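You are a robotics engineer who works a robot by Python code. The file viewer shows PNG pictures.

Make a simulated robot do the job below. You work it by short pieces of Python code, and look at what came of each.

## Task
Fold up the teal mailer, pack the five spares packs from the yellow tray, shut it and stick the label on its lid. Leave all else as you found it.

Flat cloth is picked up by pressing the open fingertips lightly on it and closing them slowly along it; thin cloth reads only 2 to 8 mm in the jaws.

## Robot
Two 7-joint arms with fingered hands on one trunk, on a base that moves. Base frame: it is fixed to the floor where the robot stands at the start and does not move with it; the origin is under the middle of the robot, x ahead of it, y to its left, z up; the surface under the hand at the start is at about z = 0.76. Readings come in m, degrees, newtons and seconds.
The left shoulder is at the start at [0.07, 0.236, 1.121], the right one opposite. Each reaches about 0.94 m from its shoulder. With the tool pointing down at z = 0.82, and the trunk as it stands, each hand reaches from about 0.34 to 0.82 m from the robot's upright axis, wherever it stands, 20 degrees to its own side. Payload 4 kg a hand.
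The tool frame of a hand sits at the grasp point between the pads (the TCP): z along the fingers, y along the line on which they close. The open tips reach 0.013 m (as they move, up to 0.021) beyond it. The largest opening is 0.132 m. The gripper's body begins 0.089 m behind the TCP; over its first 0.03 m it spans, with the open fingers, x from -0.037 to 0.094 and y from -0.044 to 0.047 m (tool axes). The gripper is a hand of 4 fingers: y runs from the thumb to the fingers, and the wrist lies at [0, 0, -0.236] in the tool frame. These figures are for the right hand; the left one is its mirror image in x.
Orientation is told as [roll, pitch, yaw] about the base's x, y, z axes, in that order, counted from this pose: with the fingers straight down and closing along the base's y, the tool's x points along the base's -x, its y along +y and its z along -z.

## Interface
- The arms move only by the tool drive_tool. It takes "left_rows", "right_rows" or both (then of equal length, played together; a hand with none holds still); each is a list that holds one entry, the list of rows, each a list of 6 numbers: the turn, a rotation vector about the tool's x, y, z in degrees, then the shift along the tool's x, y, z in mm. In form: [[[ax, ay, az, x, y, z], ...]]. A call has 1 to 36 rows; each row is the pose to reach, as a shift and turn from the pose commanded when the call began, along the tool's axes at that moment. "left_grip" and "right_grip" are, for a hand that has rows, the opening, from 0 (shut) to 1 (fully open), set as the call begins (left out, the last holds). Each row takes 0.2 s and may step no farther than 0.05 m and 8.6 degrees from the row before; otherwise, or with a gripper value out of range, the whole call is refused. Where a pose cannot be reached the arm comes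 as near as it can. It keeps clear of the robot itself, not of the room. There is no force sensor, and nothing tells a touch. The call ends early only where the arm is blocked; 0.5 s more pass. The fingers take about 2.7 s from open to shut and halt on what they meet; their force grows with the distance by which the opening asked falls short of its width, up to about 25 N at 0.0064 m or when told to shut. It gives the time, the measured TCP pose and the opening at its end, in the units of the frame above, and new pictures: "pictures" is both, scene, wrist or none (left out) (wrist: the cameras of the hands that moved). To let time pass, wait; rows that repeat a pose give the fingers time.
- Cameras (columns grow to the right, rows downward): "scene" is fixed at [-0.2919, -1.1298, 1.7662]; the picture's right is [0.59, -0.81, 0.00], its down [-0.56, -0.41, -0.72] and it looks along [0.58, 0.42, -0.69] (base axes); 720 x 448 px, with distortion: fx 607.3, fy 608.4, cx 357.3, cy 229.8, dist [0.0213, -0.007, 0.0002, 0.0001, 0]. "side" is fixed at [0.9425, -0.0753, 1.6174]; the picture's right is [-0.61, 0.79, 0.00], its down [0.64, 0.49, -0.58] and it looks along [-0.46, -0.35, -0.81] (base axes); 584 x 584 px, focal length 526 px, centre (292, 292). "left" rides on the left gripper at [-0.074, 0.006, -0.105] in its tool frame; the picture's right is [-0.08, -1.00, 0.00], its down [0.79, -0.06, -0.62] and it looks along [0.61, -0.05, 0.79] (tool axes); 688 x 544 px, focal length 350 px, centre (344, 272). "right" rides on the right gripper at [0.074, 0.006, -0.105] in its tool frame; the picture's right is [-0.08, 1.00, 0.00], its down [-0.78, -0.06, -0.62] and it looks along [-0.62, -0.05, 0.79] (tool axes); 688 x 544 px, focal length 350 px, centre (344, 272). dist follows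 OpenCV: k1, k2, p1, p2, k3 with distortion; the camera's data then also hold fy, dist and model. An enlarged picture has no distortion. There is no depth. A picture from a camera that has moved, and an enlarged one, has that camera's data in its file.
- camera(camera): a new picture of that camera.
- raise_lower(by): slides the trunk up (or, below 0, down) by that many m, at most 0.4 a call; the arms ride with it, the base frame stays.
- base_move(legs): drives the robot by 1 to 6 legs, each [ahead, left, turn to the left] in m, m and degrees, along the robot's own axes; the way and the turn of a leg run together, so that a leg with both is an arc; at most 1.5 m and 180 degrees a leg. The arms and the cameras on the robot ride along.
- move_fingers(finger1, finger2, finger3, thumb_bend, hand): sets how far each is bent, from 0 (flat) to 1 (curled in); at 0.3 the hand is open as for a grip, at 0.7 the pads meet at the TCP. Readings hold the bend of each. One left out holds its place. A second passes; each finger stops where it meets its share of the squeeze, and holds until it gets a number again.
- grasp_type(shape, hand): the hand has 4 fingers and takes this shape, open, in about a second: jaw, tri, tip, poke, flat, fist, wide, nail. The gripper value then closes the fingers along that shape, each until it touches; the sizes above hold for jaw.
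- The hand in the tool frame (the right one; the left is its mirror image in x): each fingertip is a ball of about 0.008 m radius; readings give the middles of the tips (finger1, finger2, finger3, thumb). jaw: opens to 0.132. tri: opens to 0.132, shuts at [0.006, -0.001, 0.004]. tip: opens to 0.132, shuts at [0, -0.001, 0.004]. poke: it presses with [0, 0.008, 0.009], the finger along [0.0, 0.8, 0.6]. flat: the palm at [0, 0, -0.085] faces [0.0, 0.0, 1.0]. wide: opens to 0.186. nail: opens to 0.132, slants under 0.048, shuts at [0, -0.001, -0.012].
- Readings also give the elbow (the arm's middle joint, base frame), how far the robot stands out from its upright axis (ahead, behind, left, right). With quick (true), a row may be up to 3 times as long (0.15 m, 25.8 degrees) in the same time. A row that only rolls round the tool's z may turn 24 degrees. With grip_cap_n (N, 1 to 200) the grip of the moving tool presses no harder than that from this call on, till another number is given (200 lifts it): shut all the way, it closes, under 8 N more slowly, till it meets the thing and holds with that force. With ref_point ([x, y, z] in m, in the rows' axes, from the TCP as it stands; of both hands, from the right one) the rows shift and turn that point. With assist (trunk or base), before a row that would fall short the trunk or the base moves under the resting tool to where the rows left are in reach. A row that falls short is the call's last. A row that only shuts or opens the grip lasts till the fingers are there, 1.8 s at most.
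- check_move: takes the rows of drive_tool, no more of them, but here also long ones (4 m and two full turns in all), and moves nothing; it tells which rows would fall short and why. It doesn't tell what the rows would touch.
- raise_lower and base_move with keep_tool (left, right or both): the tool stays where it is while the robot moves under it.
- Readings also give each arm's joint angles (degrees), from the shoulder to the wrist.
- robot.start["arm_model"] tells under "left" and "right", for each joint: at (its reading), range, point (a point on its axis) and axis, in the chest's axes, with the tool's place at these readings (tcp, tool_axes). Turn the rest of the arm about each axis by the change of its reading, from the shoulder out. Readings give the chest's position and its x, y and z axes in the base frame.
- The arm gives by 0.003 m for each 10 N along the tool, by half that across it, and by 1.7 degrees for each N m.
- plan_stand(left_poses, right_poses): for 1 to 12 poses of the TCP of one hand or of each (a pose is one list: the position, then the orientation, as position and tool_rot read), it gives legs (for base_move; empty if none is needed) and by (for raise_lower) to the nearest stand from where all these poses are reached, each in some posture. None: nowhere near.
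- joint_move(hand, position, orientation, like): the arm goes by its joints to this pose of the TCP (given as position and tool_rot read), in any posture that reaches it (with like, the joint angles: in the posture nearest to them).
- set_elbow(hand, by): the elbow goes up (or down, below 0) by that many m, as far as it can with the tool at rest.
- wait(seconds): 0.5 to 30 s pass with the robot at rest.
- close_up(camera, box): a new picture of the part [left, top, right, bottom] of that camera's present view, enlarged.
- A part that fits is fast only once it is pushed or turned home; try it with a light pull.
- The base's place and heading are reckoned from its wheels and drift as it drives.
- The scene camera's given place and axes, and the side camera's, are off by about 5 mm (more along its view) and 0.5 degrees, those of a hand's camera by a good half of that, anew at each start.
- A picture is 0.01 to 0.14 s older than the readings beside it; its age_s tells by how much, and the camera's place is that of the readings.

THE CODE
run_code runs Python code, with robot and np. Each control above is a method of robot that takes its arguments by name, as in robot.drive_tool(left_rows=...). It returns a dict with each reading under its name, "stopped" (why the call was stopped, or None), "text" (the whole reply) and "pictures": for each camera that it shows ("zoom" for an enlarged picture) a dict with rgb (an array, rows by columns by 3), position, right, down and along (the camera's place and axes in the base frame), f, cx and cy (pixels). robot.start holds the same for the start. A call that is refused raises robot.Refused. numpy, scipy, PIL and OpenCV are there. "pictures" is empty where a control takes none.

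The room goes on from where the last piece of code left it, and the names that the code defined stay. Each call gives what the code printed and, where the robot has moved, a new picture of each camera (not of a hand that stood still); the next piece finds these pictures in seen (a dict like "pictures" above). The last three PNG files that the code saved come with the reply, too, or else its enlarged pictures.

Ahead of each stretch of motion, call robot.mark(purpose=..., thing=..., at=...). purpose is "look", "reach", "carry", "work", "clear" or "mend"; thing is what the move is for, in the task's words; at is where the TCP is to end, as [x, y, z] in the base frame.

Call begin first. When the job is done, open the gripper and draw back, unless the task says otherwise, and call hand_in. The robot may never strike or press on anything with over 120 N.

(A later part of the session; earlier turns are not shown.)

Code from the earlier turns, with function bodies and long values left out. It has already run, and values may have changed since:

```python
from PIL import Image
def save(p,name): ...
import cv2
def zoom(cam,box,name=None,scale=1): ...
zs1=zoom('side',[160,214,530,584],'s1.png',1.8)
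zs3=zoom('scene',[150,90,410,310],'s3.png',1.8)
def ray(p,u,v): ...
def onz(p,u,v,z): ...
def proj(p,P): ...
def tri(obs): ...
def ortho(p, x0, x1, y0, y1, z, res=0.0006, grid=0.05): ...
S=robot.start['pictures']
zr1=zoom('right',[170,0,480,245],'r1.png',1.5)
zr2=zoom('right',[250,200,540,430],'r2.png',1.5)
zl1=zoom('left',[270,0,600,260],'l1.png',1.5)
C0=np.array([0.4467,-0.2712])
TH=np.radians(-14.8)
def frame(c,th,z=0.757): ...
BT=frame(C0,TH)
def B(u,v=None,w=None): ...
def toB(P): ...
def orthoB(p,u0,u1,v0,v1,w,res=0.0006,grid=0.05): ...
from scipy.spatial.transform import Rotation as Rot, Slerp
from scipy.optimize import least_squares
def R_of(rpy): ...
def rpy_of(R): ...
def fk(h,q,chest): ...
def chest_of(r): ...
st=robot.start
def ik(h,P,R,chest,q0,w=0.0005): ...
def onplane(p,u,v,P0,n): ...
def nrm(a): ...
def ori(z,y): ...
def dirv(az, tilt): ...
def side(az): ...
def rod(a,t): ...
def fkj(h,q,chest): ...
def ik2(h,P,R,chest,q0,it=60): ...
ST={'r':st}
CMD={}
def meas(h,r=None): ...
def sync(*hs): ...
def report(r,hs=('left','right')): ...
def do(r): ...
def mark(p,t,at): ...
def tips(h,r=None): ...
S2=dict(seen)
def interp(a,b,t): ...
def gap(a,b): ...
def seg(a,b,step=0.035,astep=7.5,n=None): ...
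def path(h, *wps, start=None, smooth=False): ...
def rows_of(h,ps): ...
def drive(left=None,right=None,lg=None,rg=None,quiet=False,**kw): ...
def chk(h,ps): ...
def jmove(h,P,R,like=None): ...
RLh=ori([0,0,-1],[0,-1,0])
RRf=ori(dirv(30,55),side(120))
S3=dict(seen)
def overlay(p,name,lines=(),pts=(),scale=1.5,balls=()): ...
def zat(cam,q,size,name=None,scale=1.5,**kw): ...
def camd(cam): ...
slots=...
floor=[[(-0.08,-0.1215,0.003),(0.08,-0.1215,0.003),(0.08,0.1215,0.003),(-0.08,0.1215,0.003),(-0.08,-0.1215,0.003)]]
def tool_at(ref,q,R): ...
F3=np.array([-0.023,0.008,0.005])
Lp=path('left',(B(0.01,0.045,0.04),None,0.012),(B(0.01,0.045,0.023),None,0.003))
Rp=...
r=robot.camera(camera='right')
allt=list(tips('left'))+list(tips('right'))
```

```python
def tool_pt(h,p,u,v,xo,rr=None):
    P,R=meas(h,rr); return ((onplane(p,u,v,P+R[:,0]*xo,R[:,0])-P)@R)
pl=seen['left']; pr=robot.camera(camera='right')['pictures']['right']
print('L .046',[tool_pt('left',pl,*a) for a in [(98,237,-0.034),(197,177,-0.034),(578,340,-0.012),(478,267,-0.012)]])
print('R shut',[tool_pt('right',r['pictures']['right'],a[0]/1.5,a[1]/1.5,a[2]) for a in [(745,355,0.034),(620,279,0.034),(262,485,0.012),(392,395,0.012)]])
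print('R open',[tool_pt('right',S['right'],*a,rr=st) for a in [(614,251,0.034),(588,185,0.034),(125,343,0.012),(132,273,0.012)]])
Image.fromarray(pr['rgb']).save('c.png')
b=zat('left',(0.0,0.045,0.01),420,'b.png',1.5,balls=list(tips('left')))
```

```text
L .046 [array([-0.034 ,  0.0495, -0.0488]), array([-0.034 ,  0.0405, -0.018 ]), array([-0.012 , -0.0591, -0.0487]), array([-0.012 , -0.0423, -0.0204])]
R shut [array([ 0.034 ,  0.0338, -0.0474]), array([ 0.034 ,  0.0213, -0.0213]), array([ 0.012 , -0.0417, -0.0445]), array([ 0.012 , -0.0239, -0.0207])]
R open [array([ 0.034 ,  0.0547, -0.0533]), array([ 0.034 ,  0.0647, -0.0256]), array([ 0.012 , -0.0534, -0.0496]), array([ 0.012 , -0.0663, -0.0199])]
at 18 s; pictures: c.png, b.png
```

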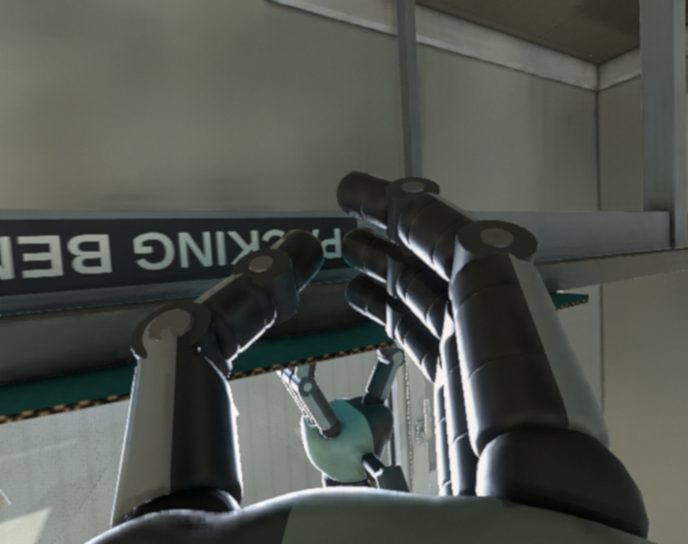

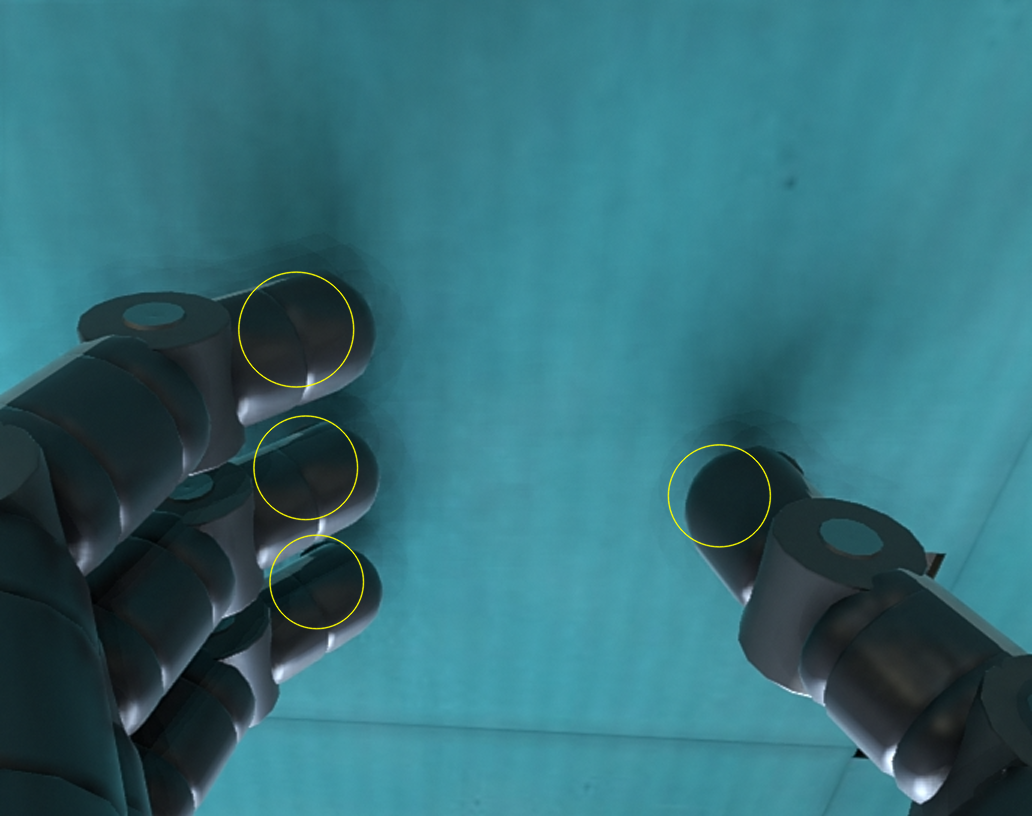

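```python
FJ={0.0:([(0.034,-0.046),(0.021,-0.018),(0.008,0.005)],[(-0.042,-0.045),(-0.024,-0.02),(-0.010,0.004)]),
    0.35:([(0.050,-0.047),(0.041,-0.018),(0.031,0.005)],[(-0.057,-0.047),(-0.042,-0.02),(-0.033,0.004)]),
    1.0:([(0.056,-0.050),(0.068,-0.021),(0.074,0.005)],[(-0.056,-0.047),(-0.069,-0.019),(-0.076,0.004)])}
def hand_spheres(h,g):
    ks=sorted(FJ); A=np.array([FJ[k] for k in ks]); J=np.zeros((2,3,2))
    for idx in np.ndindex(2,3,2): J[idx]=np.interp(g,ks,A[(slice(None),)+idx])
    out=[];nm=[]
    for name,x,j,sg in (('f1',0.023,J[0],1),('f2',0,J[0],1),('f3',-0.023,J[0],1),('th',0,J[1],-1)):
        c=np.vstack([[sg*0.031,-0.091],j]); rad=[0.012,0.012,0.0105,0.0083]
        for i in range(3):
            for t in np.linspace(0,1,5)[(i>0):]:
                y,z=c[i]*(1-t)+c[i+1]*t; out.append((x,y,z,rad[i]*(1-t)+rad[i+1]*t)); nm.append(name+'.%.2f'%(i+t))
    for x in(-0.015,0.015):
        for y in(-0.022,0.022): out.append((x,y,-0.11,0.026)); nm.append('palm')
    out+=[(0,0,-0.15,0.04),(0,0,-0.19,0.036),(0,0,-0.236,0.045),(-0.04,0,-0.125,0.02),(0.083,0.006,-0.115,0.02),(0.055,0.006,-0.115,0.013)]; nm+=['wr','wr','wr','box','cam','stalk']
    out=np.array(out)
    if h=='left': out[:,0]*=-1
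    return out,nm
def spheres_B(h,pose,g):
    s,nm=hand_spheres(h,g); return toB(s[:,:3]@pose[1].T+pose[0]),s[:,3],nm
W0=0.004  # mid-plane of the floor panel
ANG=dict(F=0,K=0,FL=0,FR=0,BL=0,BR=0,SL=0,SR=0,PL=0,PR=0,IL=0,IR=0,L=0,DL=0,DR=0,T=0)
def panels(**kw):
    a=dict(ANG);a.update(kw); out={}
    def child(par,p0,axis,ang):
        R=rod(nrm(axis),np.radians(ang)); p0=np.array(p0,float); return (par[0]@R, par[0]@(p0-R@p0)+par[1])
    root=(np.eye(3),np.array([0,0,W0])); T={}
    def put(n,T_,poly): T[n]=T_; out[n]=np.c_[np.array(poly,float),np.zeros(len(poly))]@T_[0].T+T_[1]
    rect=lambda u0,u1,v0,v1:[(u0,v0),(u1,v0),(u1,v1),(u0,v1)]
    put('floor',root,rect(-.08,.08,-.1215,.1215))
    put('F',child(root,(-.08,0,0),(0,1,0),a['F']),rect(-.154,-.08,-.119,.119))
    put('K',child(root,(.08,0,0),(0,-1,0),a['K']),rect(.08,.154,-.119,.119))
    put('L',child(T['K'],(.154,0,0),(0,-1,0),a['L']),rect(.154,.309,-.111,.111))
    put('T',child(T['L'],(.309,0,0),(0,-1,0),a['T']),[(.309,-.106),(.356,-.106),(.370,-.100),(.376,-.086),(.376,.086),(.370,.100),(.356,.106),(.309,.106)])
    for s,c in((1,'L'),(-1,'R')):
        ax=(s,0,0); m=lambda L:[(u,s*v) for u,v in L]
        put('F'+c,child(T['F'],(0,s*.119,0),ax,a['F'+c]),m([(-.084,.119),(-.084,.194),(-.137,.194),(-.149,.169),(-.152,.119)]))
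        put('B'+c,child(T['K'],(0,s*.119,0),ax,a['B'+c]),m([(.084,.119),(.084,.194),(.137,.194),(.149,.169),(.152,.119)]))
        put('S'+c,child(root,(0,s*.1215,0),ax,a['S'+c]),m(rect(-.081,.081,.1215,.196)))
        put('P'+c,child(T['S'+c],(0,s*.196,0),ax,a['P'+c]),m(rect(-.078,.078,.196,.203)))
        put('I'+c,child(T['P'+c],(0,s*.203,0),ax,a['I'+c]),m([(-.077,.203),(.077,.203),(.074,.275),(-.074,.275)]))
        put('D'+c,child(T['L'],(0,s*.111,0),ax,a['D'+c]),m([(.157,.111),(.160,.126),(.171,.142),(.19,.158),(.221,.175),(.280,.175),(.302,.111)]))
    return out
def wires(**kw): return [np.vstack([p,p[:1]]) for p in panels(**kw).values()]
def poly_dist(C,poly):
    n=nrm(np.cross(poly[1]-poly[0],poly[-1]-poly[0])); d=(C-poly[0])@n; ins=np.ones(len(C),bool); best=np.full(len(C),9.)
    for a,b in zip(poly,np.roll(poly,-1,0)):
        e=b-a; ins&=((C-a)@np.cross(n,e))>=0; t=np.clip((C-a)@e/(e@e),0,1); best=np.minimum(best,np.linalg.norm(C-a-t[:,None]*e,axis=1))
    return np.where(ins,abs(d),best)
def clear(h,pose,g,lim=0.01,**kw):
    C,rad,nm=spheres_B(h,pose,g); o=[]
    for n,p in panels(**kw).items():
        d=poly_dist(C,p)-rad-0.001; i=d.argmin()
        if d[i]<lim: o.append('%s:%s %.0f'%(n,nm[i],d[i]*1000))
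    d=np.where(C[:,0]>-0.109,C[:,2]-(W0-0.001),np.hypot(C[:,0]+0.109,np.maximum(C[:,2]-W0,0)))-rad; i=d.argmin()
    if d[i]<lim: o.append('table:%s %.0f'%(nm[i],d[i]*1000))
    return ', '.join(o)
def hh(pl,gl,pr,gr):
    a,ra,na=spheres_B('left',pl,gl);b,rb,nb=spheres_B('right',pr,gr);d=np.linalg.norm(a[:,None]-b[None],axis=2)-ra[:,None]-rb[None];i,j=np.unravel_index(d.argmin(),d.shape);return '%s-%s %.0f'%(na[i],nb[j],d[i,j]*1000)
def front_pose(th,r=0.06,off=0.011):
    t=np.radians(th); q=np.array([-0.08,-0.03,W0])+r*np.array([-np.cos(t),0,np.sin(t)])+off*np.array([-np.sin(t),0,-np.cos(t)])
    return (tool_at(F3,q,RRf),RRf)
Lh=(B(0.01,0.045,0.016),RLh)
for th in (0,20,45,70,90,100,110,120): print(th,clear('right',front_pose(th),0,F=th),'|',hh(Lh,.35,front_pose(th),0),'|',clear('left',Lh,.35,F=th))
mark('work','teal mailer',Lh[0])
r=drive(left=seg(CMD['left'],Lh,n=4),right=seg(CMD['right'],(tool_at(F3,(-0.142,-0.03,-0.022),RRf),RRf),n=4))
print(tips('left'),r['left_fingertips'],r['left_bend']); print(tips('right'),r['right_fingertips'])
```

```text
0 F:f3.2.25 -8, FR:th.1.00 8 | f1.2.50-f3.3.00 118 | floor:f1.3.00 -2, table:f1.3.00 -0
20 F:f3.2.50 -2 | f1.2.00-f3.3.00 114 | floor:f1.3.00 -2, table:f1.3.00 -0
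45 F:f3.3.00 2 | cam-f3.2.50 100 | floor:f1.3.00 -2, table:f1.3.00 -0
70 F:f3.3.00 2 | cam-f3.2.25 78 | floor:f1.3.00 -2, table:f1.3.00 -0
90 F:f3.3.00 2 | f1.1.00-f3.3.00 62 | floor:f1.3.00 -2, table:f1.3.00 -0
100 F:th.3.00 2 | f1.1.00-f3.3.00 52 | floor:f1.3.00 -2, table:f1.3.00 -0
110 F:th.3.00 -2 | f1.1.00-f3.3.00 42 | floor:f1.3.00 -2, table:f1.3.00 -0
120 F:th.3.00 -5 | f1.1.00-f3.3.00 33 | floor:f1.3.00 -2, table:f1.3.00 -0
left B=[0.0092 0.0437 0.0212] w=0.0467 q=[  87   10 -120   86  -59   -1   76] err(mm)=[-0.8 -1.3  5.2] 0.1deg
right B=[-0.1511 -0.0471 -0.0389] w=0.0000 q=[ -9  40 -71 113  36 -24 -73] err(mm)=[ 1.9 -1.5 -0.9] 0.1deg
[[-0.0131  0.0125  0.0157]
 [ 0.0092  0.0123  0.0166]
 [ 0.0324  0.0124  0.0165]
 [ 0.0093  0.0766  0.0186]] [[-0.0223, 0.0312, 0.0056], [0.0, 0.0314, 0.0047], [0.0232, 0.0313, 0.0047], [0.0001, -0.0329, 0.0025]] [0.56, 0.56, 0.56, 0.56]
[[-0.1589 -0.0617 -0.0565]
 [-0.1504 -0.0369 -0.0434]
 [-0.1357 -0.0486 -0.0195]
 [-0.1492 -0.0481 -0.0392]] [[0.0225, -0.0088, -0.0014], [0.0004, 0.0085, 0.0072], [-0.0231, -0.009, -0.0009], [-0.0004, -0.0018, 0.0011]]
at 20 s; pictures: scene, right, side
```

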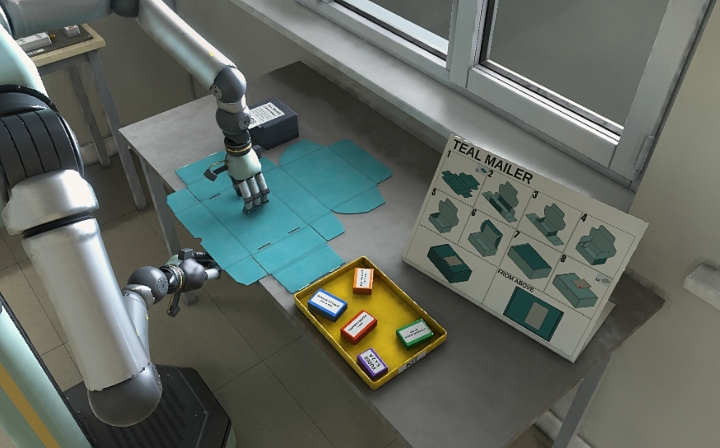

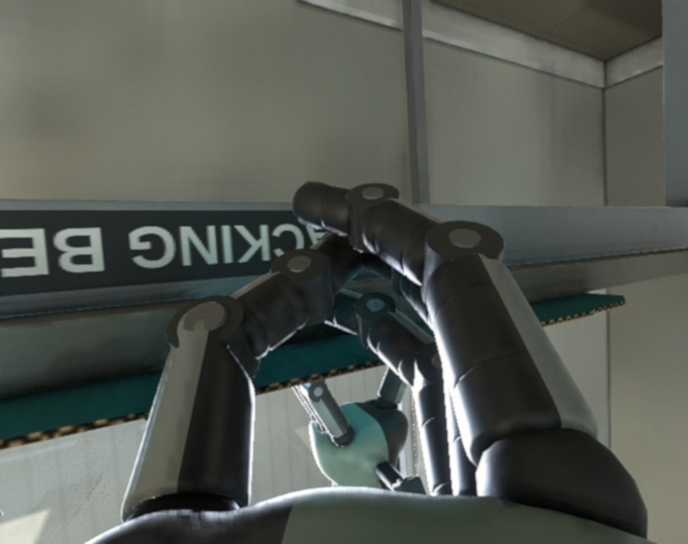

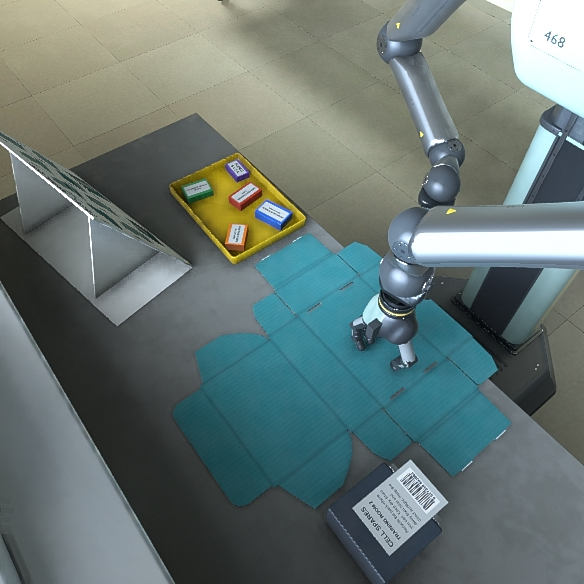

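```python
W0=0.005
F3=np.array([-0.023,-0.009,-0.001])
Rp=[front_pose(t,r=0.058,off=0.0095) for t in np.linspace(0,118,13)]
chk('right',Rp)
mark('work','teal mailer',Rp[-1][0])
r=drive(right=Rp); report(r); print(tips('right'))
a=zat('scene',(-0.05,0,0.03),170,'a.png',1.6,lines=wires(F=118))
b=zat('side',(-0.05,0.0,0.03),220,'b.png',1.6,lines=wires(F=118))
```

```text
every row is in reach
right fingertips at the last pose, as now bent (base frame): [[0.355, -0.288, 0.779], [0.369, -0.268, 0.794], [0.381, -0.281, 0.817], [0.366, -0.28, 0.798]]
right B=[-0.079  -0.0274  0.044 ] w=0.0000 q=[  0  40 -66 122  29 -40 -71] err(mm)=[-2.6  1.   2.7] 0.2deg
left B=[0.0109 0.0435 0.0199] w=0.0459 q=[  87   11 -120   86  -59   -1   76] err(mm)=[ 0.9 -1.5  3.9] 0.5deg
right B=[-0.079  -0.0274  0.044 ] w=0.0000 q=[  0  40 -66 122  29 -40 -71] err(mm)=[-2.6  1.   2.7] 0.2deg
[[-0.0874 -0.0395  0.0252]
 [-0.0793 -0.0156  0.0402]
 [-0.0644 -0.025   0.0622]
 [-0.079  -0.027   0.0434]]
at 26 s; pictures: scene, right, side, a.png, b.png
```

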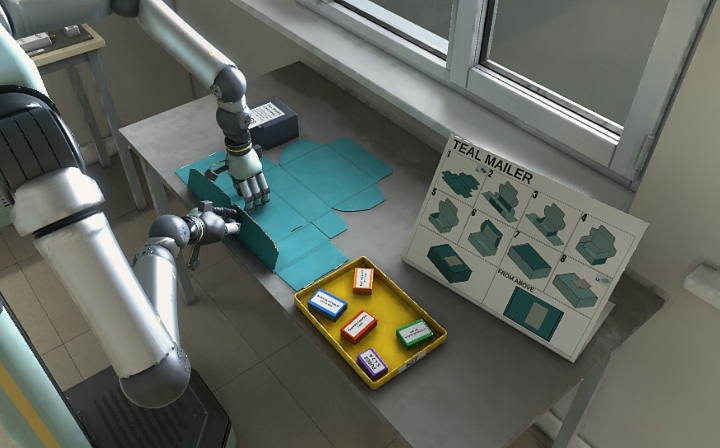

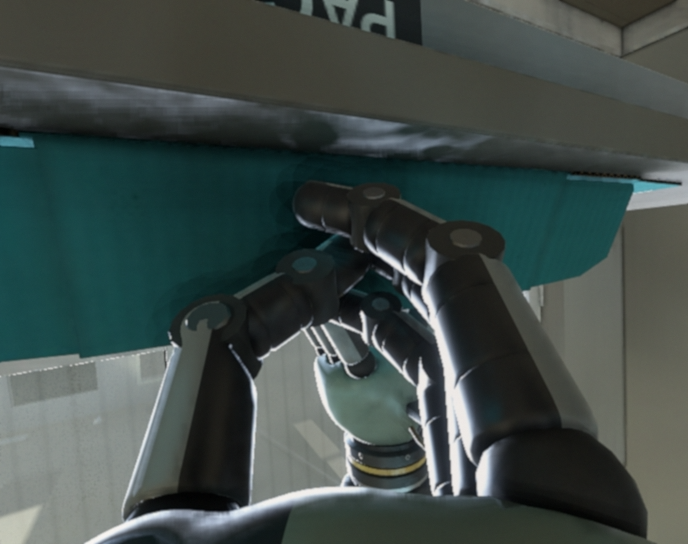

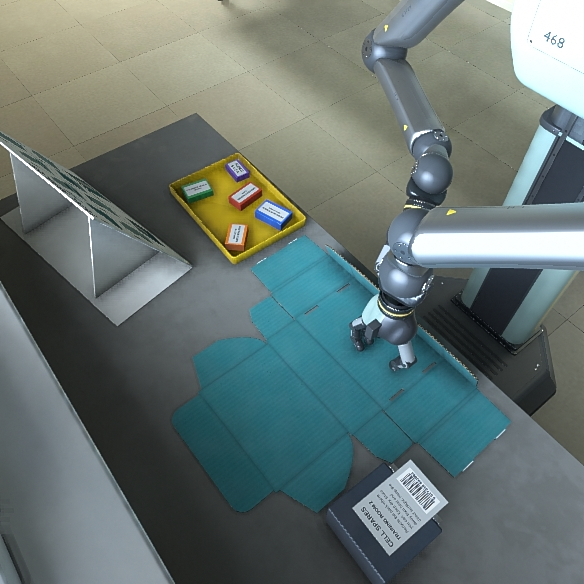

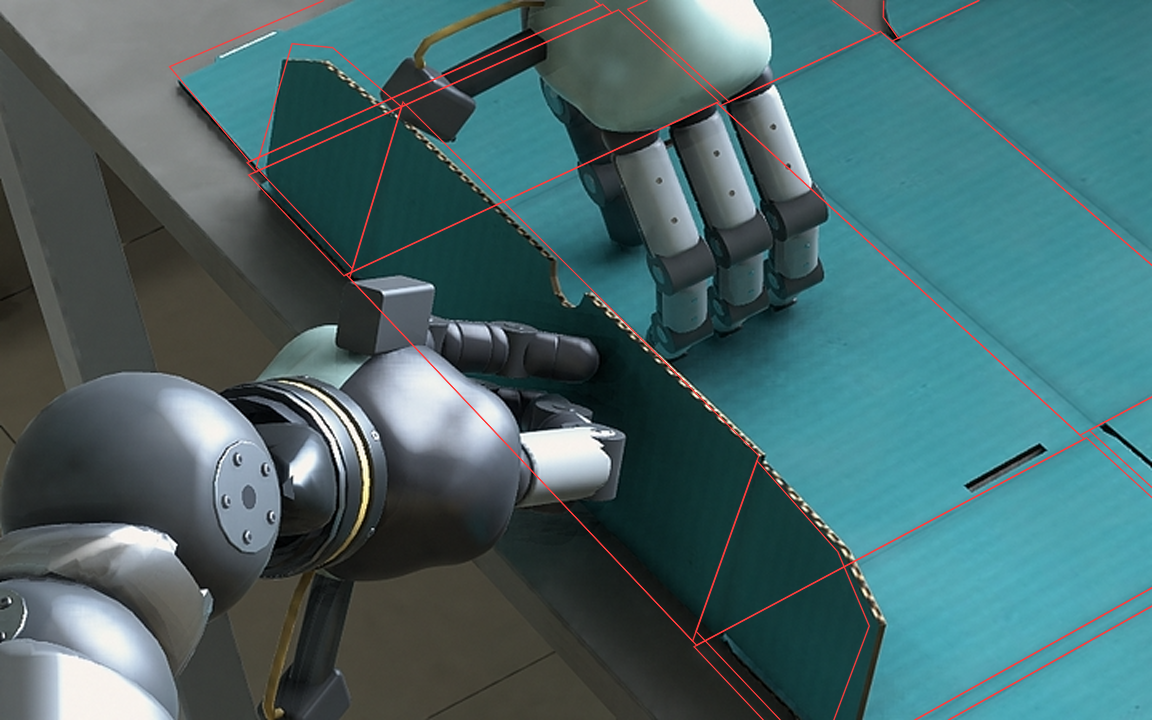

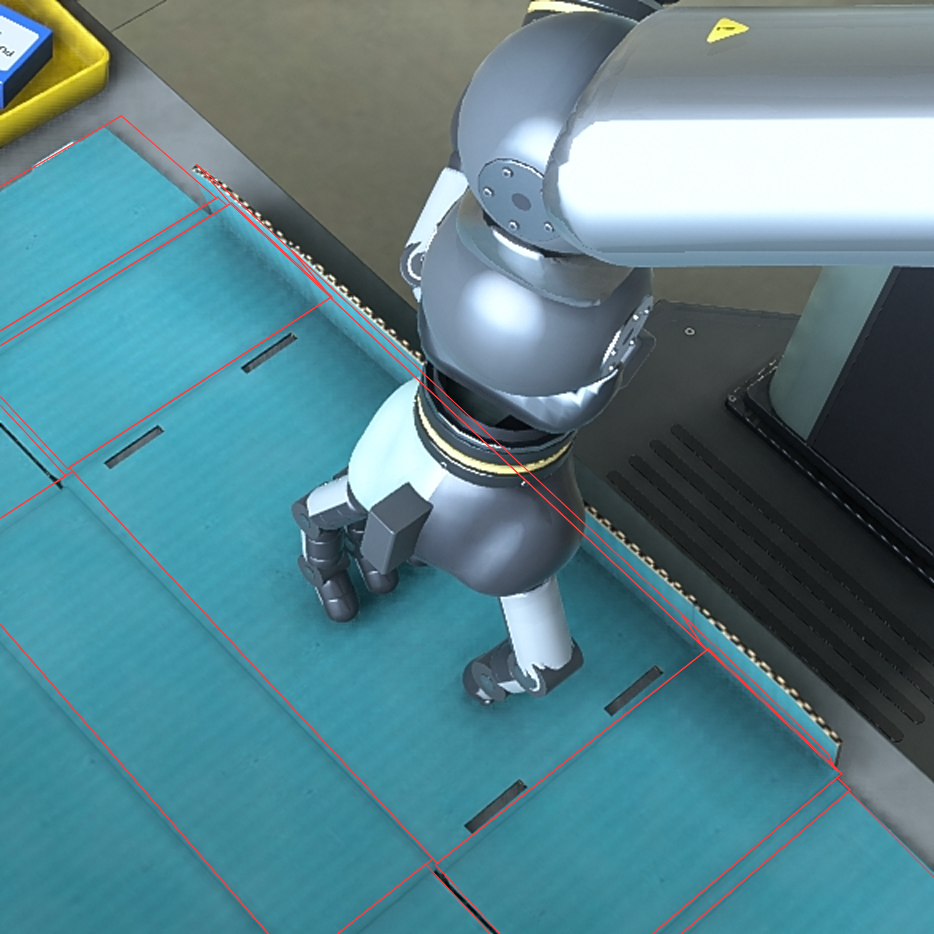

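```python
BT0=BT.copy()
WT=0.006
def corr(p,x,tool=None):
    q=dict(p); A=np.stack([p['right'],p['down'],p['along']],1)
    A2=A@Rot.from_rotvec(np.radians(x[3:])).as_matrix()
    q['position']=np.array(p['position'])+A@(np.array(x[:3])/1000); q['right'],q['down'],q['along']=A2.T; return q
M={'sR1':(-.042,-.1155),'sR2':(.042,-.1155),'sL1':(-.042,.1155),'sL2':(.042,.1155),'iRb':(.074,-.275),'iRf':(-.074,-.275),'iLf':(-.074,.275),'iLb':(.074,.275),'dR':(.280,-.175),'dL':(.280,.175)}
OB=[('side',zs1,1.8,dict(sR1=(529,206),sR2=(438,266),sL1=(768,435),sL2=(674,510),iRb=(270,147),iLf=(998,596),iLb=(833,747),iRf=(425,55),dR=(100,391),dL=(441,837))),
('scene',zs3,1.8,dict(sR1=(588,576),sR2=(698,518),sL1=(406,391),iRb=(888,635),iLf=(259,300),iLb=(441,223),iRf=(692,748),dR=(1036,412))),
('right',zr1,1.5,dict(sR1=(934,260),sR2=(806,651),iRb=(135,665))),('right',zr2,1.5,dict(dR=(197,595))),
('left',zl1,1.5,dict(sL1=(611,547),sL2=(784,249),iLf=(76,476))),
('left',S3['left'],1.8,dict(sL1=(882,106),sL2=(811,364))),
('left',S2['left'],1,dict(sL1=(221,98),sR1=(408,113),sR2=(421,32),iLf=(98,114),iRf=(523,148),iRb=(575,10))),
('right',S2['right'],1,dict(iRf=(507,89),iRb=(486,213),sR1=(651,107)))]
cams=['side','scene','left','right']
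def res(x,show=False):
    Cx={c:x[6*i:6*i+6] for i,c in enumerate(cams)}; du,dv,dth,sv,su=x[24:29]; o=[]
    for c,p,s,d in OB:
        q=corr(p,Cx[c])
        for k,(a,b_) in d.items():
            m=np.array([M[k][0]*(1+su/100),M[k][1]*(1+sv/100),WT]); P=B(rod(np.array([0,0,1.]),np.radians(dth))@m+[du/1000,dv/1000,0])
            e=(proj(q,P)-[a/s,b_/s])/q['f']*((P-q['position'])@q['along'])*1000; o+=list(e/0.8)
            if show: print(c,k,e.round(1),end='; ')
    # left fingertips seen by its own camera (picture b of the hover)
    for c in cams: o+=list(Cx[c]/([4,4,6,.4,.4,.4] if c in('side','scene') else [2,2,3,.35,.35,.35]))
    o+=[du/10,dv/10,dth/2,sv/0.5,su/0.5]
    return np.array(o)
sol=least_squares(res,np.zeros(29)); res(sol.x,True); print(); print(sol.x[:24].reshape(4,6).round(2),sol.x[24:].round(2))
CX={c:sol.x[6*i:6*i+6] for i,c in enumerate(cams)}
```

```text
side sR1 [1.  0.7]; side sR2 [1.  0.5]; side sL1 [-0.1  0.6]; side sL2 [ 0.1 -0.1]; side iRb [-1.3 -0.3]; side iLf [ 0.6 -1.1]; side iLb [-0.4  0.2]; side iRf [-0.1 -0.3]; side dR [0.3 0.6]; side dL [-1.  -0.7]; scene sR1 [ 0.7 -0.1]; scene sR2 [ 0.3 -0. ]; scene sL1 [1.4 0.7]; scene iRb [ 0.3 -0.7]; scene iLf [ 0.5 -0.5]; scene iLb [-1.7 -0.5]; scene iRf [-1.  1.]; scene dR [-0.6  0.3]; right sR1 [-0.1 -0.3]; right sR2 [ 0.4 -0.6]; right iRb [-0.2 -0.4]; right dR [1.4 0.5]; left sL1 [-0.2 -0.3]; left sL2 [-0.2  0.4]; left iLf [-1.2 -1.1]; left sL1 [0.4 0.5]; left sL2 [-0.7 -0. ]; left sL1 [ 1.1 -0.3]; left sR1 [ 0.1 -0.1]; left sR2 [1.4 0.1]; left iLf [-0.3  1.3]; left iRf [-1.4  0.1]; left iRb [ 0.6 -0.6]; right iRf [ 0.6 -0.6]; right iRb [-2.   0.5]; right sR1 [0.3 0.6]; 
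[[-1.9  -0.24  3.74 -0.05  0.2  -0.18]
 [ 1.15  3.06  3.31  0.27 -0.25 -0.03]
 [-2.63 -0.23  4.83  0.14 -0.01 -0.11]
 [ 2.1  -1.8  -2.37 -0.07 -0.18  0.02]] [-1.51  3.15  0.18 -1.16 -1.01]
at 26 s; pictures: none, as the robot has not moved
```

```python
SC=0.99
BT=frame(B(-0.0015,0.0032,0)[:2],TH+np.radians(0.18)); BT0=BT.copy()
def fix(p,cam): return corr(p,CX[cam])
_zoom=zoom
def zoom(cam,box,name=None,scale=1): return fix(_zoom(cam,box,name,scale),cam)
def camd(cam): return fix(S[cam] if cam in('scene','side') else robot.camera(camera=cam)['pictures'][cam],cam)
def ptf(**kw):
    a=dict(ANG);a.update(kw); T={}
    def child(par,p0,axis,ang):
        R=rod(nrm(axis),np.radians(ang)); p0=np.array(p0,float)*SC; return (par[0]@R, par[0]@(p0-R@p0)+par[1])
    T['floor']=root=(np.eye(3),np.array([0,0,W0]))
    T['F']=child(root,(-.08,0,0),(0,1,0),a['F']);T['K']=child(root,(.08,0,0),(0,-1,0),a['K'])
    T['L']=child(T['K'],(.154,0,0),(0,-1,0),a['L']);T['T']=child(T['L'],(.309,0,0),(0,-1,0),a['T'])
    for s,c in((1,'L'),(-1,'R')):
        ax=(s,0,0)
        T['F'+c]=child(T['F'],(0,s*.119,0),ax,a['F'+c]);T['B'+c]=child(T['K'],(0,s*.119,0),ax,a['B'+c])
        T['S'+c]=child(root,(0,s*.1215,0),ax,a['S'+c]);T['P'+c]=child(T['S'+c],(0,s*.196,0),ax,a['P'+c]);T['I'+c]=child(T['P'+c],(0,s*.203,0),ax,a['I'+c])
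        T['D'+c]=child(T['L'],(0,s*.111,0),ax,a['D'+c])
    return T
_z=dict.fromkeys(ANG,0); POLY={k:v[:,:2].copy() for k,v in panels(**_z).items()}
def panels(**kw):
    T=ptf(**kw); return {k:np.c_[v*SC,np.zeros(len(v))]@T[k][0].T+T[k][1] for k,v in POLY.items()}
def pp_(panel,u,v,n=0,**kw):
    T=ptf(**kw)[panel]; return T[0]@np.array([u*SC,v*SC,n])+T[1]
def pn_(panel,**kw): return ptf(**kw)[panel][0][:,2]
def fit(obs,free,pose=True,apply=True):
    # obs: (picture, scale, panel, (u,v[,n]), (col,row))
    global BT
    def rs(x):
        kw=dict(zip(free,x[3:])); o=[]
        for p,s,pan,m,px in obs:
            q=pp_(pan,*m,**kw); P=B(rod(np.array([0,0,1.]),np.radians(x[2]))@q+[x[0]/1000,x[1]/1000,0])
            o+=list((proj(p,P)-np.array(px)/s)/p['f']*((P-p['position'])@p['along'])*1000)
        return np.r_[o,x[:3]*(0.001 if pose else 1000),(x[3:]-[ANG[k] for k in free])*0.003]
    s=least_squares(rs,np.r_[0,0,0,[ANG[k] for k in free]]); x=s.x
    print('shift',x[:3].round(1),dict(zip(free,x[3:].round(1))),'res',np.hypot(*s.fun[:2*len(obs)].reshape(-1,2).T).round(1))
    if apply:
        ANG.update({k:float(v) for k,v in zip(free,x[3:])})
        if pose: BT=frame(B(x[0]/1000,x[1]/1000,0)[:2],np.arctan2(BT[1,0],BT[0,0])+np.radians(x[2]))
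a=fix(a,'scene');b=fix(b,'side')
ANG['F']=110
SL={k:M[k]+(0.001,) for k in M}
fit([(b,1.6,'floor',SL['sR1'],(269,353)),(b,1.6,'floor',SL['sR2'],(133,447)),(b,1.6,'floor',SL['sL1'],(633,691)),(b,1.6,'floor',SL['sL2'],(496,806)),(a,1.6,'floor',SL['sR2'],(1005,468)),
(a,1.6,'F',(-.154,-.119),(762,458)),(a,1.6,'FL',(-.137,.194),(284,61)),(a,1.6,'FR',(-.137,-.194),(882,622)),(b,1.6,'FL',(-.137,.194),(839,741)),(b,1.6,'FR',(-.137,-.194),(195,168))],['F','FL','FR'])
Rp=path('right',(tool_at(F3,(-0.11,-0.045,0.06),RRf),None,0.012),(tool_at(F3,(-0.135,-0.09,0.06),RRf),None,0.025))
mark('reach','teal mailer',Rp[-1][0])
r=drive(right=Rp,rg=0.03); report(r,('left',))
a=zat('scene',(-0.05,0,0.03),170,'a.png',1.6,lines=wires(F=90))
b=zat('side',(-0.05,0.0,0.03),220,'b.png',1.6,lines=wires(F=90))
```

```text
shift [ 5.  -0.3  1.5] {'F': np.float64(110.0), 'FL': np.float64(0.2), 'FR': np.float64(0.3)} res [0.4 0.9 0.2 0.5 0.5 0.7 1.3 0.6 0.8 0.9]
right B=[-0.1513 -0.0883  0.0402] w=0.0032 q=[ -9  52 -69 129  37 -31 -73] err(mm)=[-1.1 -0.3 -0.4] 0.1deg
left B=[0.0083 0.0404 0.02  ] w=0.0458 q=[  87   10 -120   86  -59   -1   76] err(mm)=[ 0.6 -1.5  4. ] 0.2deg
at 29 s; pictures: scene, right, side, a.png, b.png
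```

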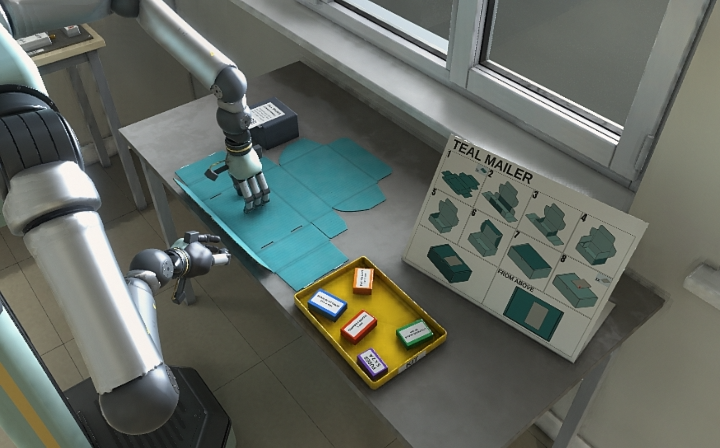

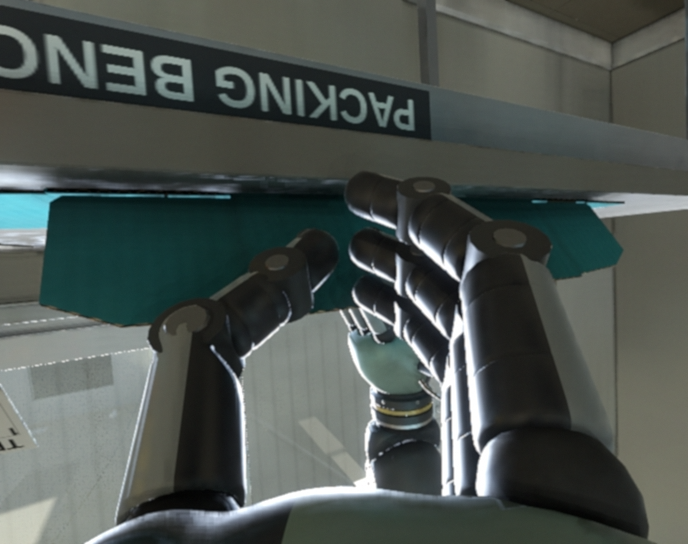

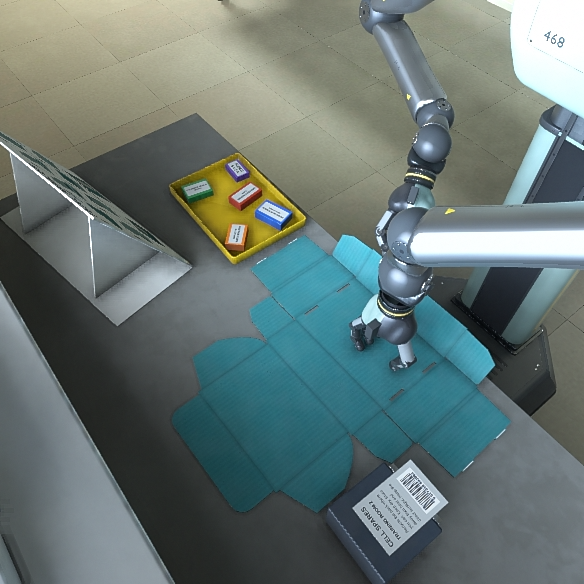

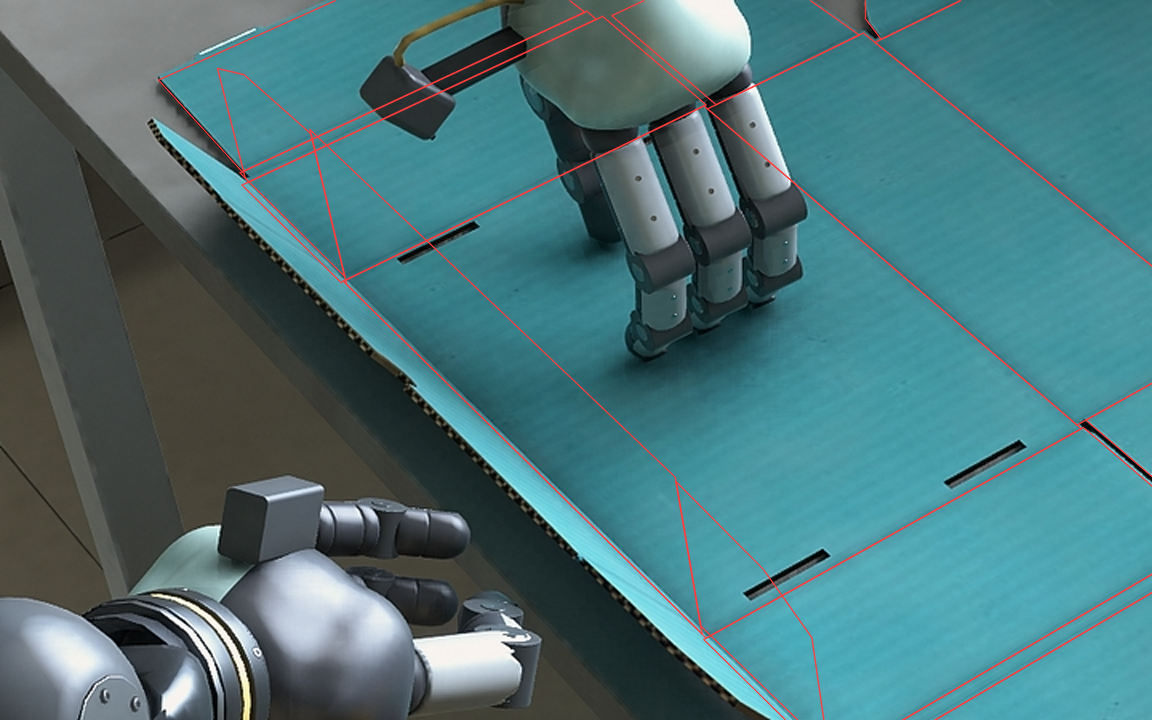

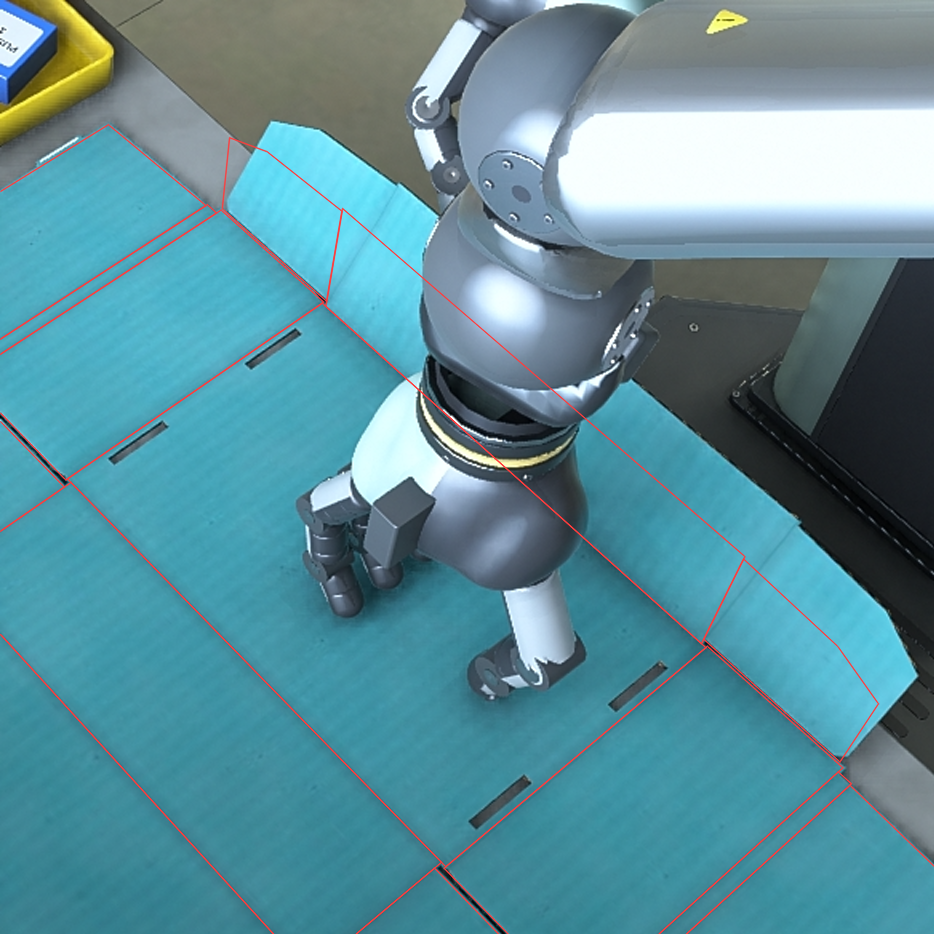

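```python
fit([(b,1.6,'F',(-.154,-.119),(400,184)),(b,1.6,'F',(-.154,.119),(801,522)),(b,1.6,'FL',(-.137,.194),(916,679)),(b,1.6,'FR',(-.137,-.194),(273,122)),(a,1.6,'FL',(-.137,.194),(151,121))],['F','FL','FR'],pose=False)
print(tips('right'), clear('right',meas('right'),0.03,lim=0.02))
a=zat('scene',(-0.08,-0.12,0.03),110,'a.png',1.6,lines=wires())
```

```text
shift [ 0.  0. -0.] {'F': np.float64(58.3), 'FL': np.float64(0.7), 'FR': np.float64(1.3)} res [0.4 1.3 3.  1.  1.3]
[[-0.164  -0.0835  0.0186]
 [-0.153  -0.0779  0.0373]
 [-0.1404 -0.0712  0.0571]
 [-0.143  -0.0961  0.0378]] F:f3.3.00 16
at 29 s; pictures: a.png
```

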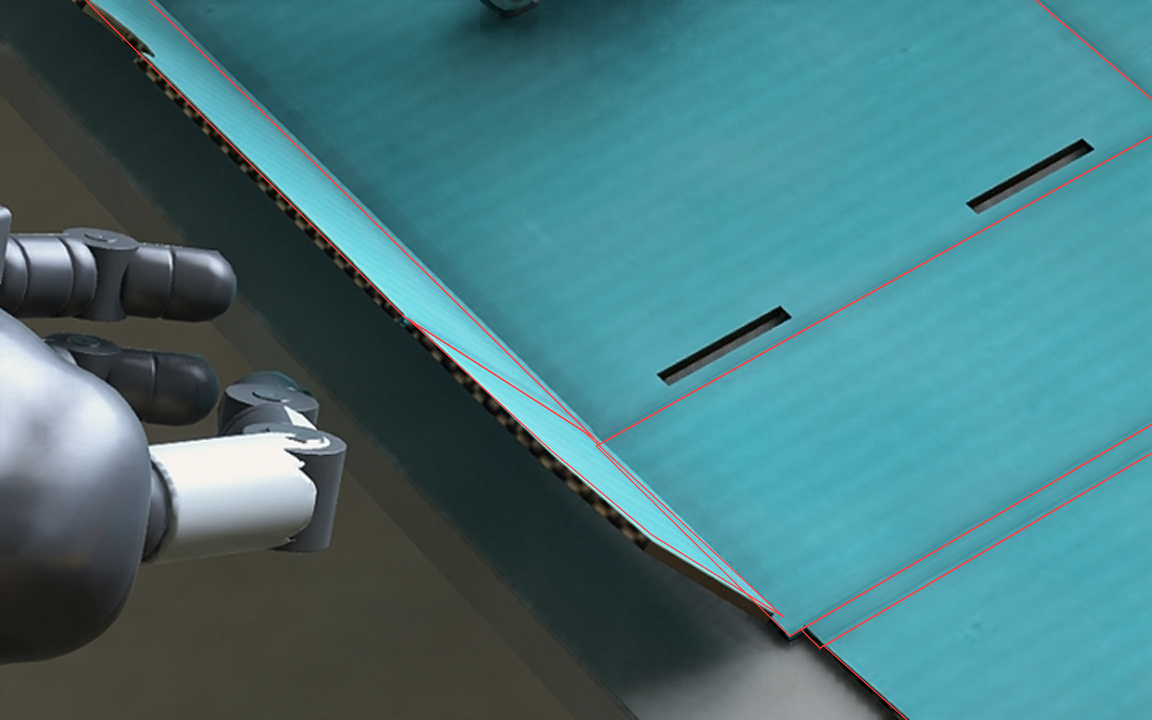

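```python
ANG.update(FL=0,FR=0,F=58.3)
F3=np.array([-0.023,0.010,0.005])
def track(h,ps,q0=None,show=True):
    q=np.array(ST['r'][h+'_joint angles'] if q0 is None else q0,float); ch=chest_of(ST['r']); out=[]
    for P,R in ps:
        q,e,mg,pts=ik2(h,P,R,ch,q,12); out.append((q,e,mg,toB(pts[3])))
    if show: print(h,'max err %.1f min margin %.0f'%(max(o[1] for o in out),min(o[2] for o in out)),'end q',q.round(0),'elbow',out[-1][3].round(2))
    return out
def earFR(phi):
    Fw=58.3+7*max(0,np.cos(np.radians(phi)))*min(1,max(phi,0)/45)
    az=np.interp(phi,[0,112],[30,90]); R=ori(dirv(az,55),side(az+90))
    q=pp_('FR',-0.08-0.043,-0.119-0.056,-0.0105,F=Fw,FR=phi)
    return (tool_at(F3,q,R),R),Fw
for phi in (-12,0,20,40,60,80,95,111):
    p,Fw=earFR(phi); print(phi,toB(p[0]),clear('right',p,0.03,F=Fw,FR=max(phi,0),lim=0.008),'|',hh(CMD['left'],.35,p,0))
Rp=seg(CMD['right'],earFR(-14)[0],0.025)+[earFR(f)[0] for f in np.linspace(-4,111,13)]
for p in Rp[:4]: print(clear('right',p,0.03))
track('right',Rp); chk('right',Rp)
```

```text
-12 [-0.1301 -0.1872  0.0138] table:th.3.00 6 | f1.1.00-f3.3.00 176
0 [-0.1205 -0.1906  0.0197] FR:f3.3.00 1, table:th.3.00 4 | f1.1.00-f3.3.00 173
20 [-0.0983 -0.1924  0.0307] FR:f3.3.00 1, table:f1.3.00 -3 | f1.1.00-f3.3.00 164
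40 [-0.0768 -0.1868  0.0395] FR:f3.3.00 1, SR:f1.3.00 7, table:f1.3.00 5 | f1.1.00-f3.3.00 150
60 [-0.0609 -0.1746  0.0468] FR:f3.3.00 1 | f1.1.00-f3.3.00 134
80 [-0.0509 -0.1572  0.0525] FR:f3.3.00 1 | f1.1.00-f3.3.00 116
95 [-0.0467 -0.1421  0.0547] FR:f3.3.00 1 | f1.1.00-f3.3.00 101
111 [-0.0445 -0.1251  0.0544] FR:f3.3.00 1 | f1.1.00-f3.3.00 86




right max err 0.0 min margin 16 end q [ 39.  55. -66.  94. -47.  22. -64.] elbow [-0.29 -0.5   0.35]
every row is in reach
right fingertips at the last pose, as now bent (base frame): [[0.367, -0.387, 0.79], [0.37, -0.375, 0.808], [0.373, -0.362, 0.827], [0.391, -0.38, 0.809]]
at 29 s; pictures: scene, side
```

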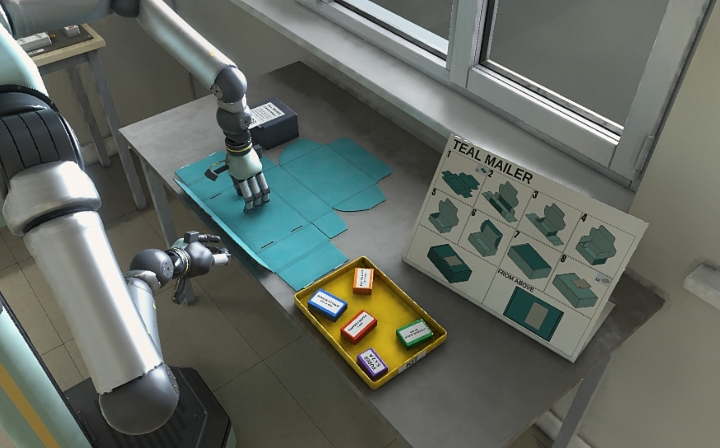

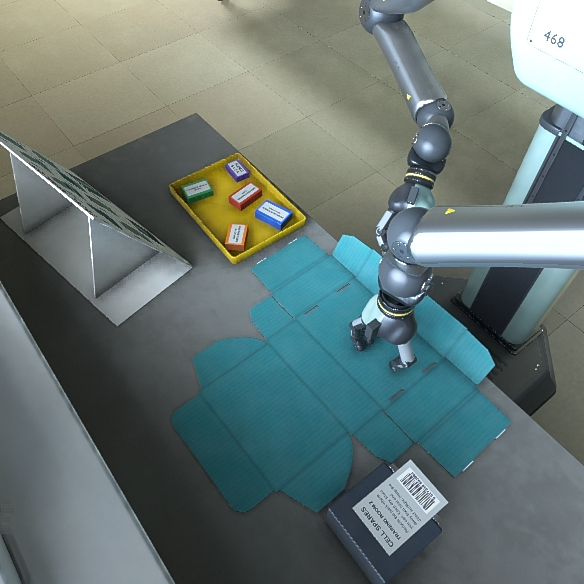

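```python
BT00=frame(C0,TH)
def boxd(C,lo,hi): return np.linalg.norm(np.maximum(np.maximum(np.array(lo)-C,C-np.array(hi)),0),axis=1)
def env(C,rad,nm,lim):
    Q=(B(C)-BT00[:3,3])@BT00[:3,:3]; o=[]
    ds={'table':boxd(Q,(-0.110,-0.9,-0.08),(0.5,0.45,0.004)),'tray':boxd(Q,(-0.088,-0.572,0),(0.108,-0.293,0.030)),'disp':boxd(Q,(0.158,0.2,0),(0.28,0.322,0.077)),'label':boxd(Q,(0.13,0.22,0.073),(0.25,0.302,0.077)),
        'card':poly_dist(Q,np.array([(0.177,-0.346,0.0),(0.326,-0.318,0.27),(0.23,-0.76,0.27),(0.08,-0.79,0)]))}
    for k,d in ds.items():
        d=d-rad;i=d.argmin()
        if d[i]<lim:o.append('%s:%s %.0f'%(k,nm[i],d[i]*1000))
    return o
def clear(h,pose,g,lim=0.01,**kw):
    C,rad,nm=spheres_B(h,pose,g); o=[]
    for n,p in panels(**kw).items():
        d=poly_dist(C,p)-rad-0.001; i=d.argmin()
        if d[i]<lim: o.append('%s:%s %.0f'%(n,nm[i],d[i]*1000))
    return ', '.join(o+env(C,rad,nm,lim))
def earFR(phi):
    Fw=58.3+8*max(0,np.cos(np.radians(phi)))*min(1,max(phi,0)/45)
    az=np.interp(phi,[0,112],[30,90]); R=ori(dirv(az,np.interp(phi,[-14,40],[55,48])),side(az+90))
    q=pp_('FR',-0.08-np.interp(phi,[30,90],[0.055,0.045]),-0.119-0.053,-0.010,F=Fw,FR=phi)
    return (tool_at(F3,q,R),R),Fw
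for phi in (-12,0,10,20,30,40,60,80,95,112):
    p,Fw=earFR(phi); print(phi,toB(p[0]),clear('right',p,0.03,F=Fw,FR=max(phi,0),lim=0.008))
Rp=seg(CMD['right'],earFR(-16)[0],0.025)+[earFR(f)[0] for f in np.linspace(-5,112,13)]
mark('work','teal mailer',Rp[-1][0])
r=drive(right=Rp); report(r,('left',))
a=zat('scene',(-0.05,-0.1,0.04),130,'a.png',1.6,lines=wires(FR=110))
b=zat('side',(-0.05,-0.1,0.04),150,'b.png',1.6,lines=wires(FR=110))
```

```text
-12 [-0.1355 -0.1844  0.0246] 
0 [-0.1267 -0.1878  0.0307] FR:f3.3.00 1
10 [-0.116  -0.1899  0.0368] FR:f3.3.00 1, table:f1.3.00 8
20 [-0.105  -0.1902  0.0424] FR:f3.3.00 1
30 [-0.0942 -0.1887  0.0473] FR:f3.3.00 1
40 [-0.0833 -0.1856  0.0501] FR:f3.3.00 1
60 [-0.0665 -0.1743  0.0539] FR:f3.3.00 1
80 [-0.0555 -0.158   0.0563] FR:f3.3.00 1
95 [-0.0505 -0.1436  0.0571] FR:f3.3.00 1
112 [-0.048  -0.1265  0.0567] FR:f3.3.00 1
right B=[-0.0468 -0.1271  0.0574] w=0.0032 q=[ 39  55 -62  99 -53  13 -62] err(mm)=[ 1.3 -0.6  0.7] 0.4deg
left B=[0.0081 0.0403 0.02  ] w=0.0462 q=[  87   11 -120   86  -59   -1   76] err(mm)=[ 0.4 -1.6  4. ] 0.5deg
at 33 s; pictures: scene, right, side, a.png, b.png
```

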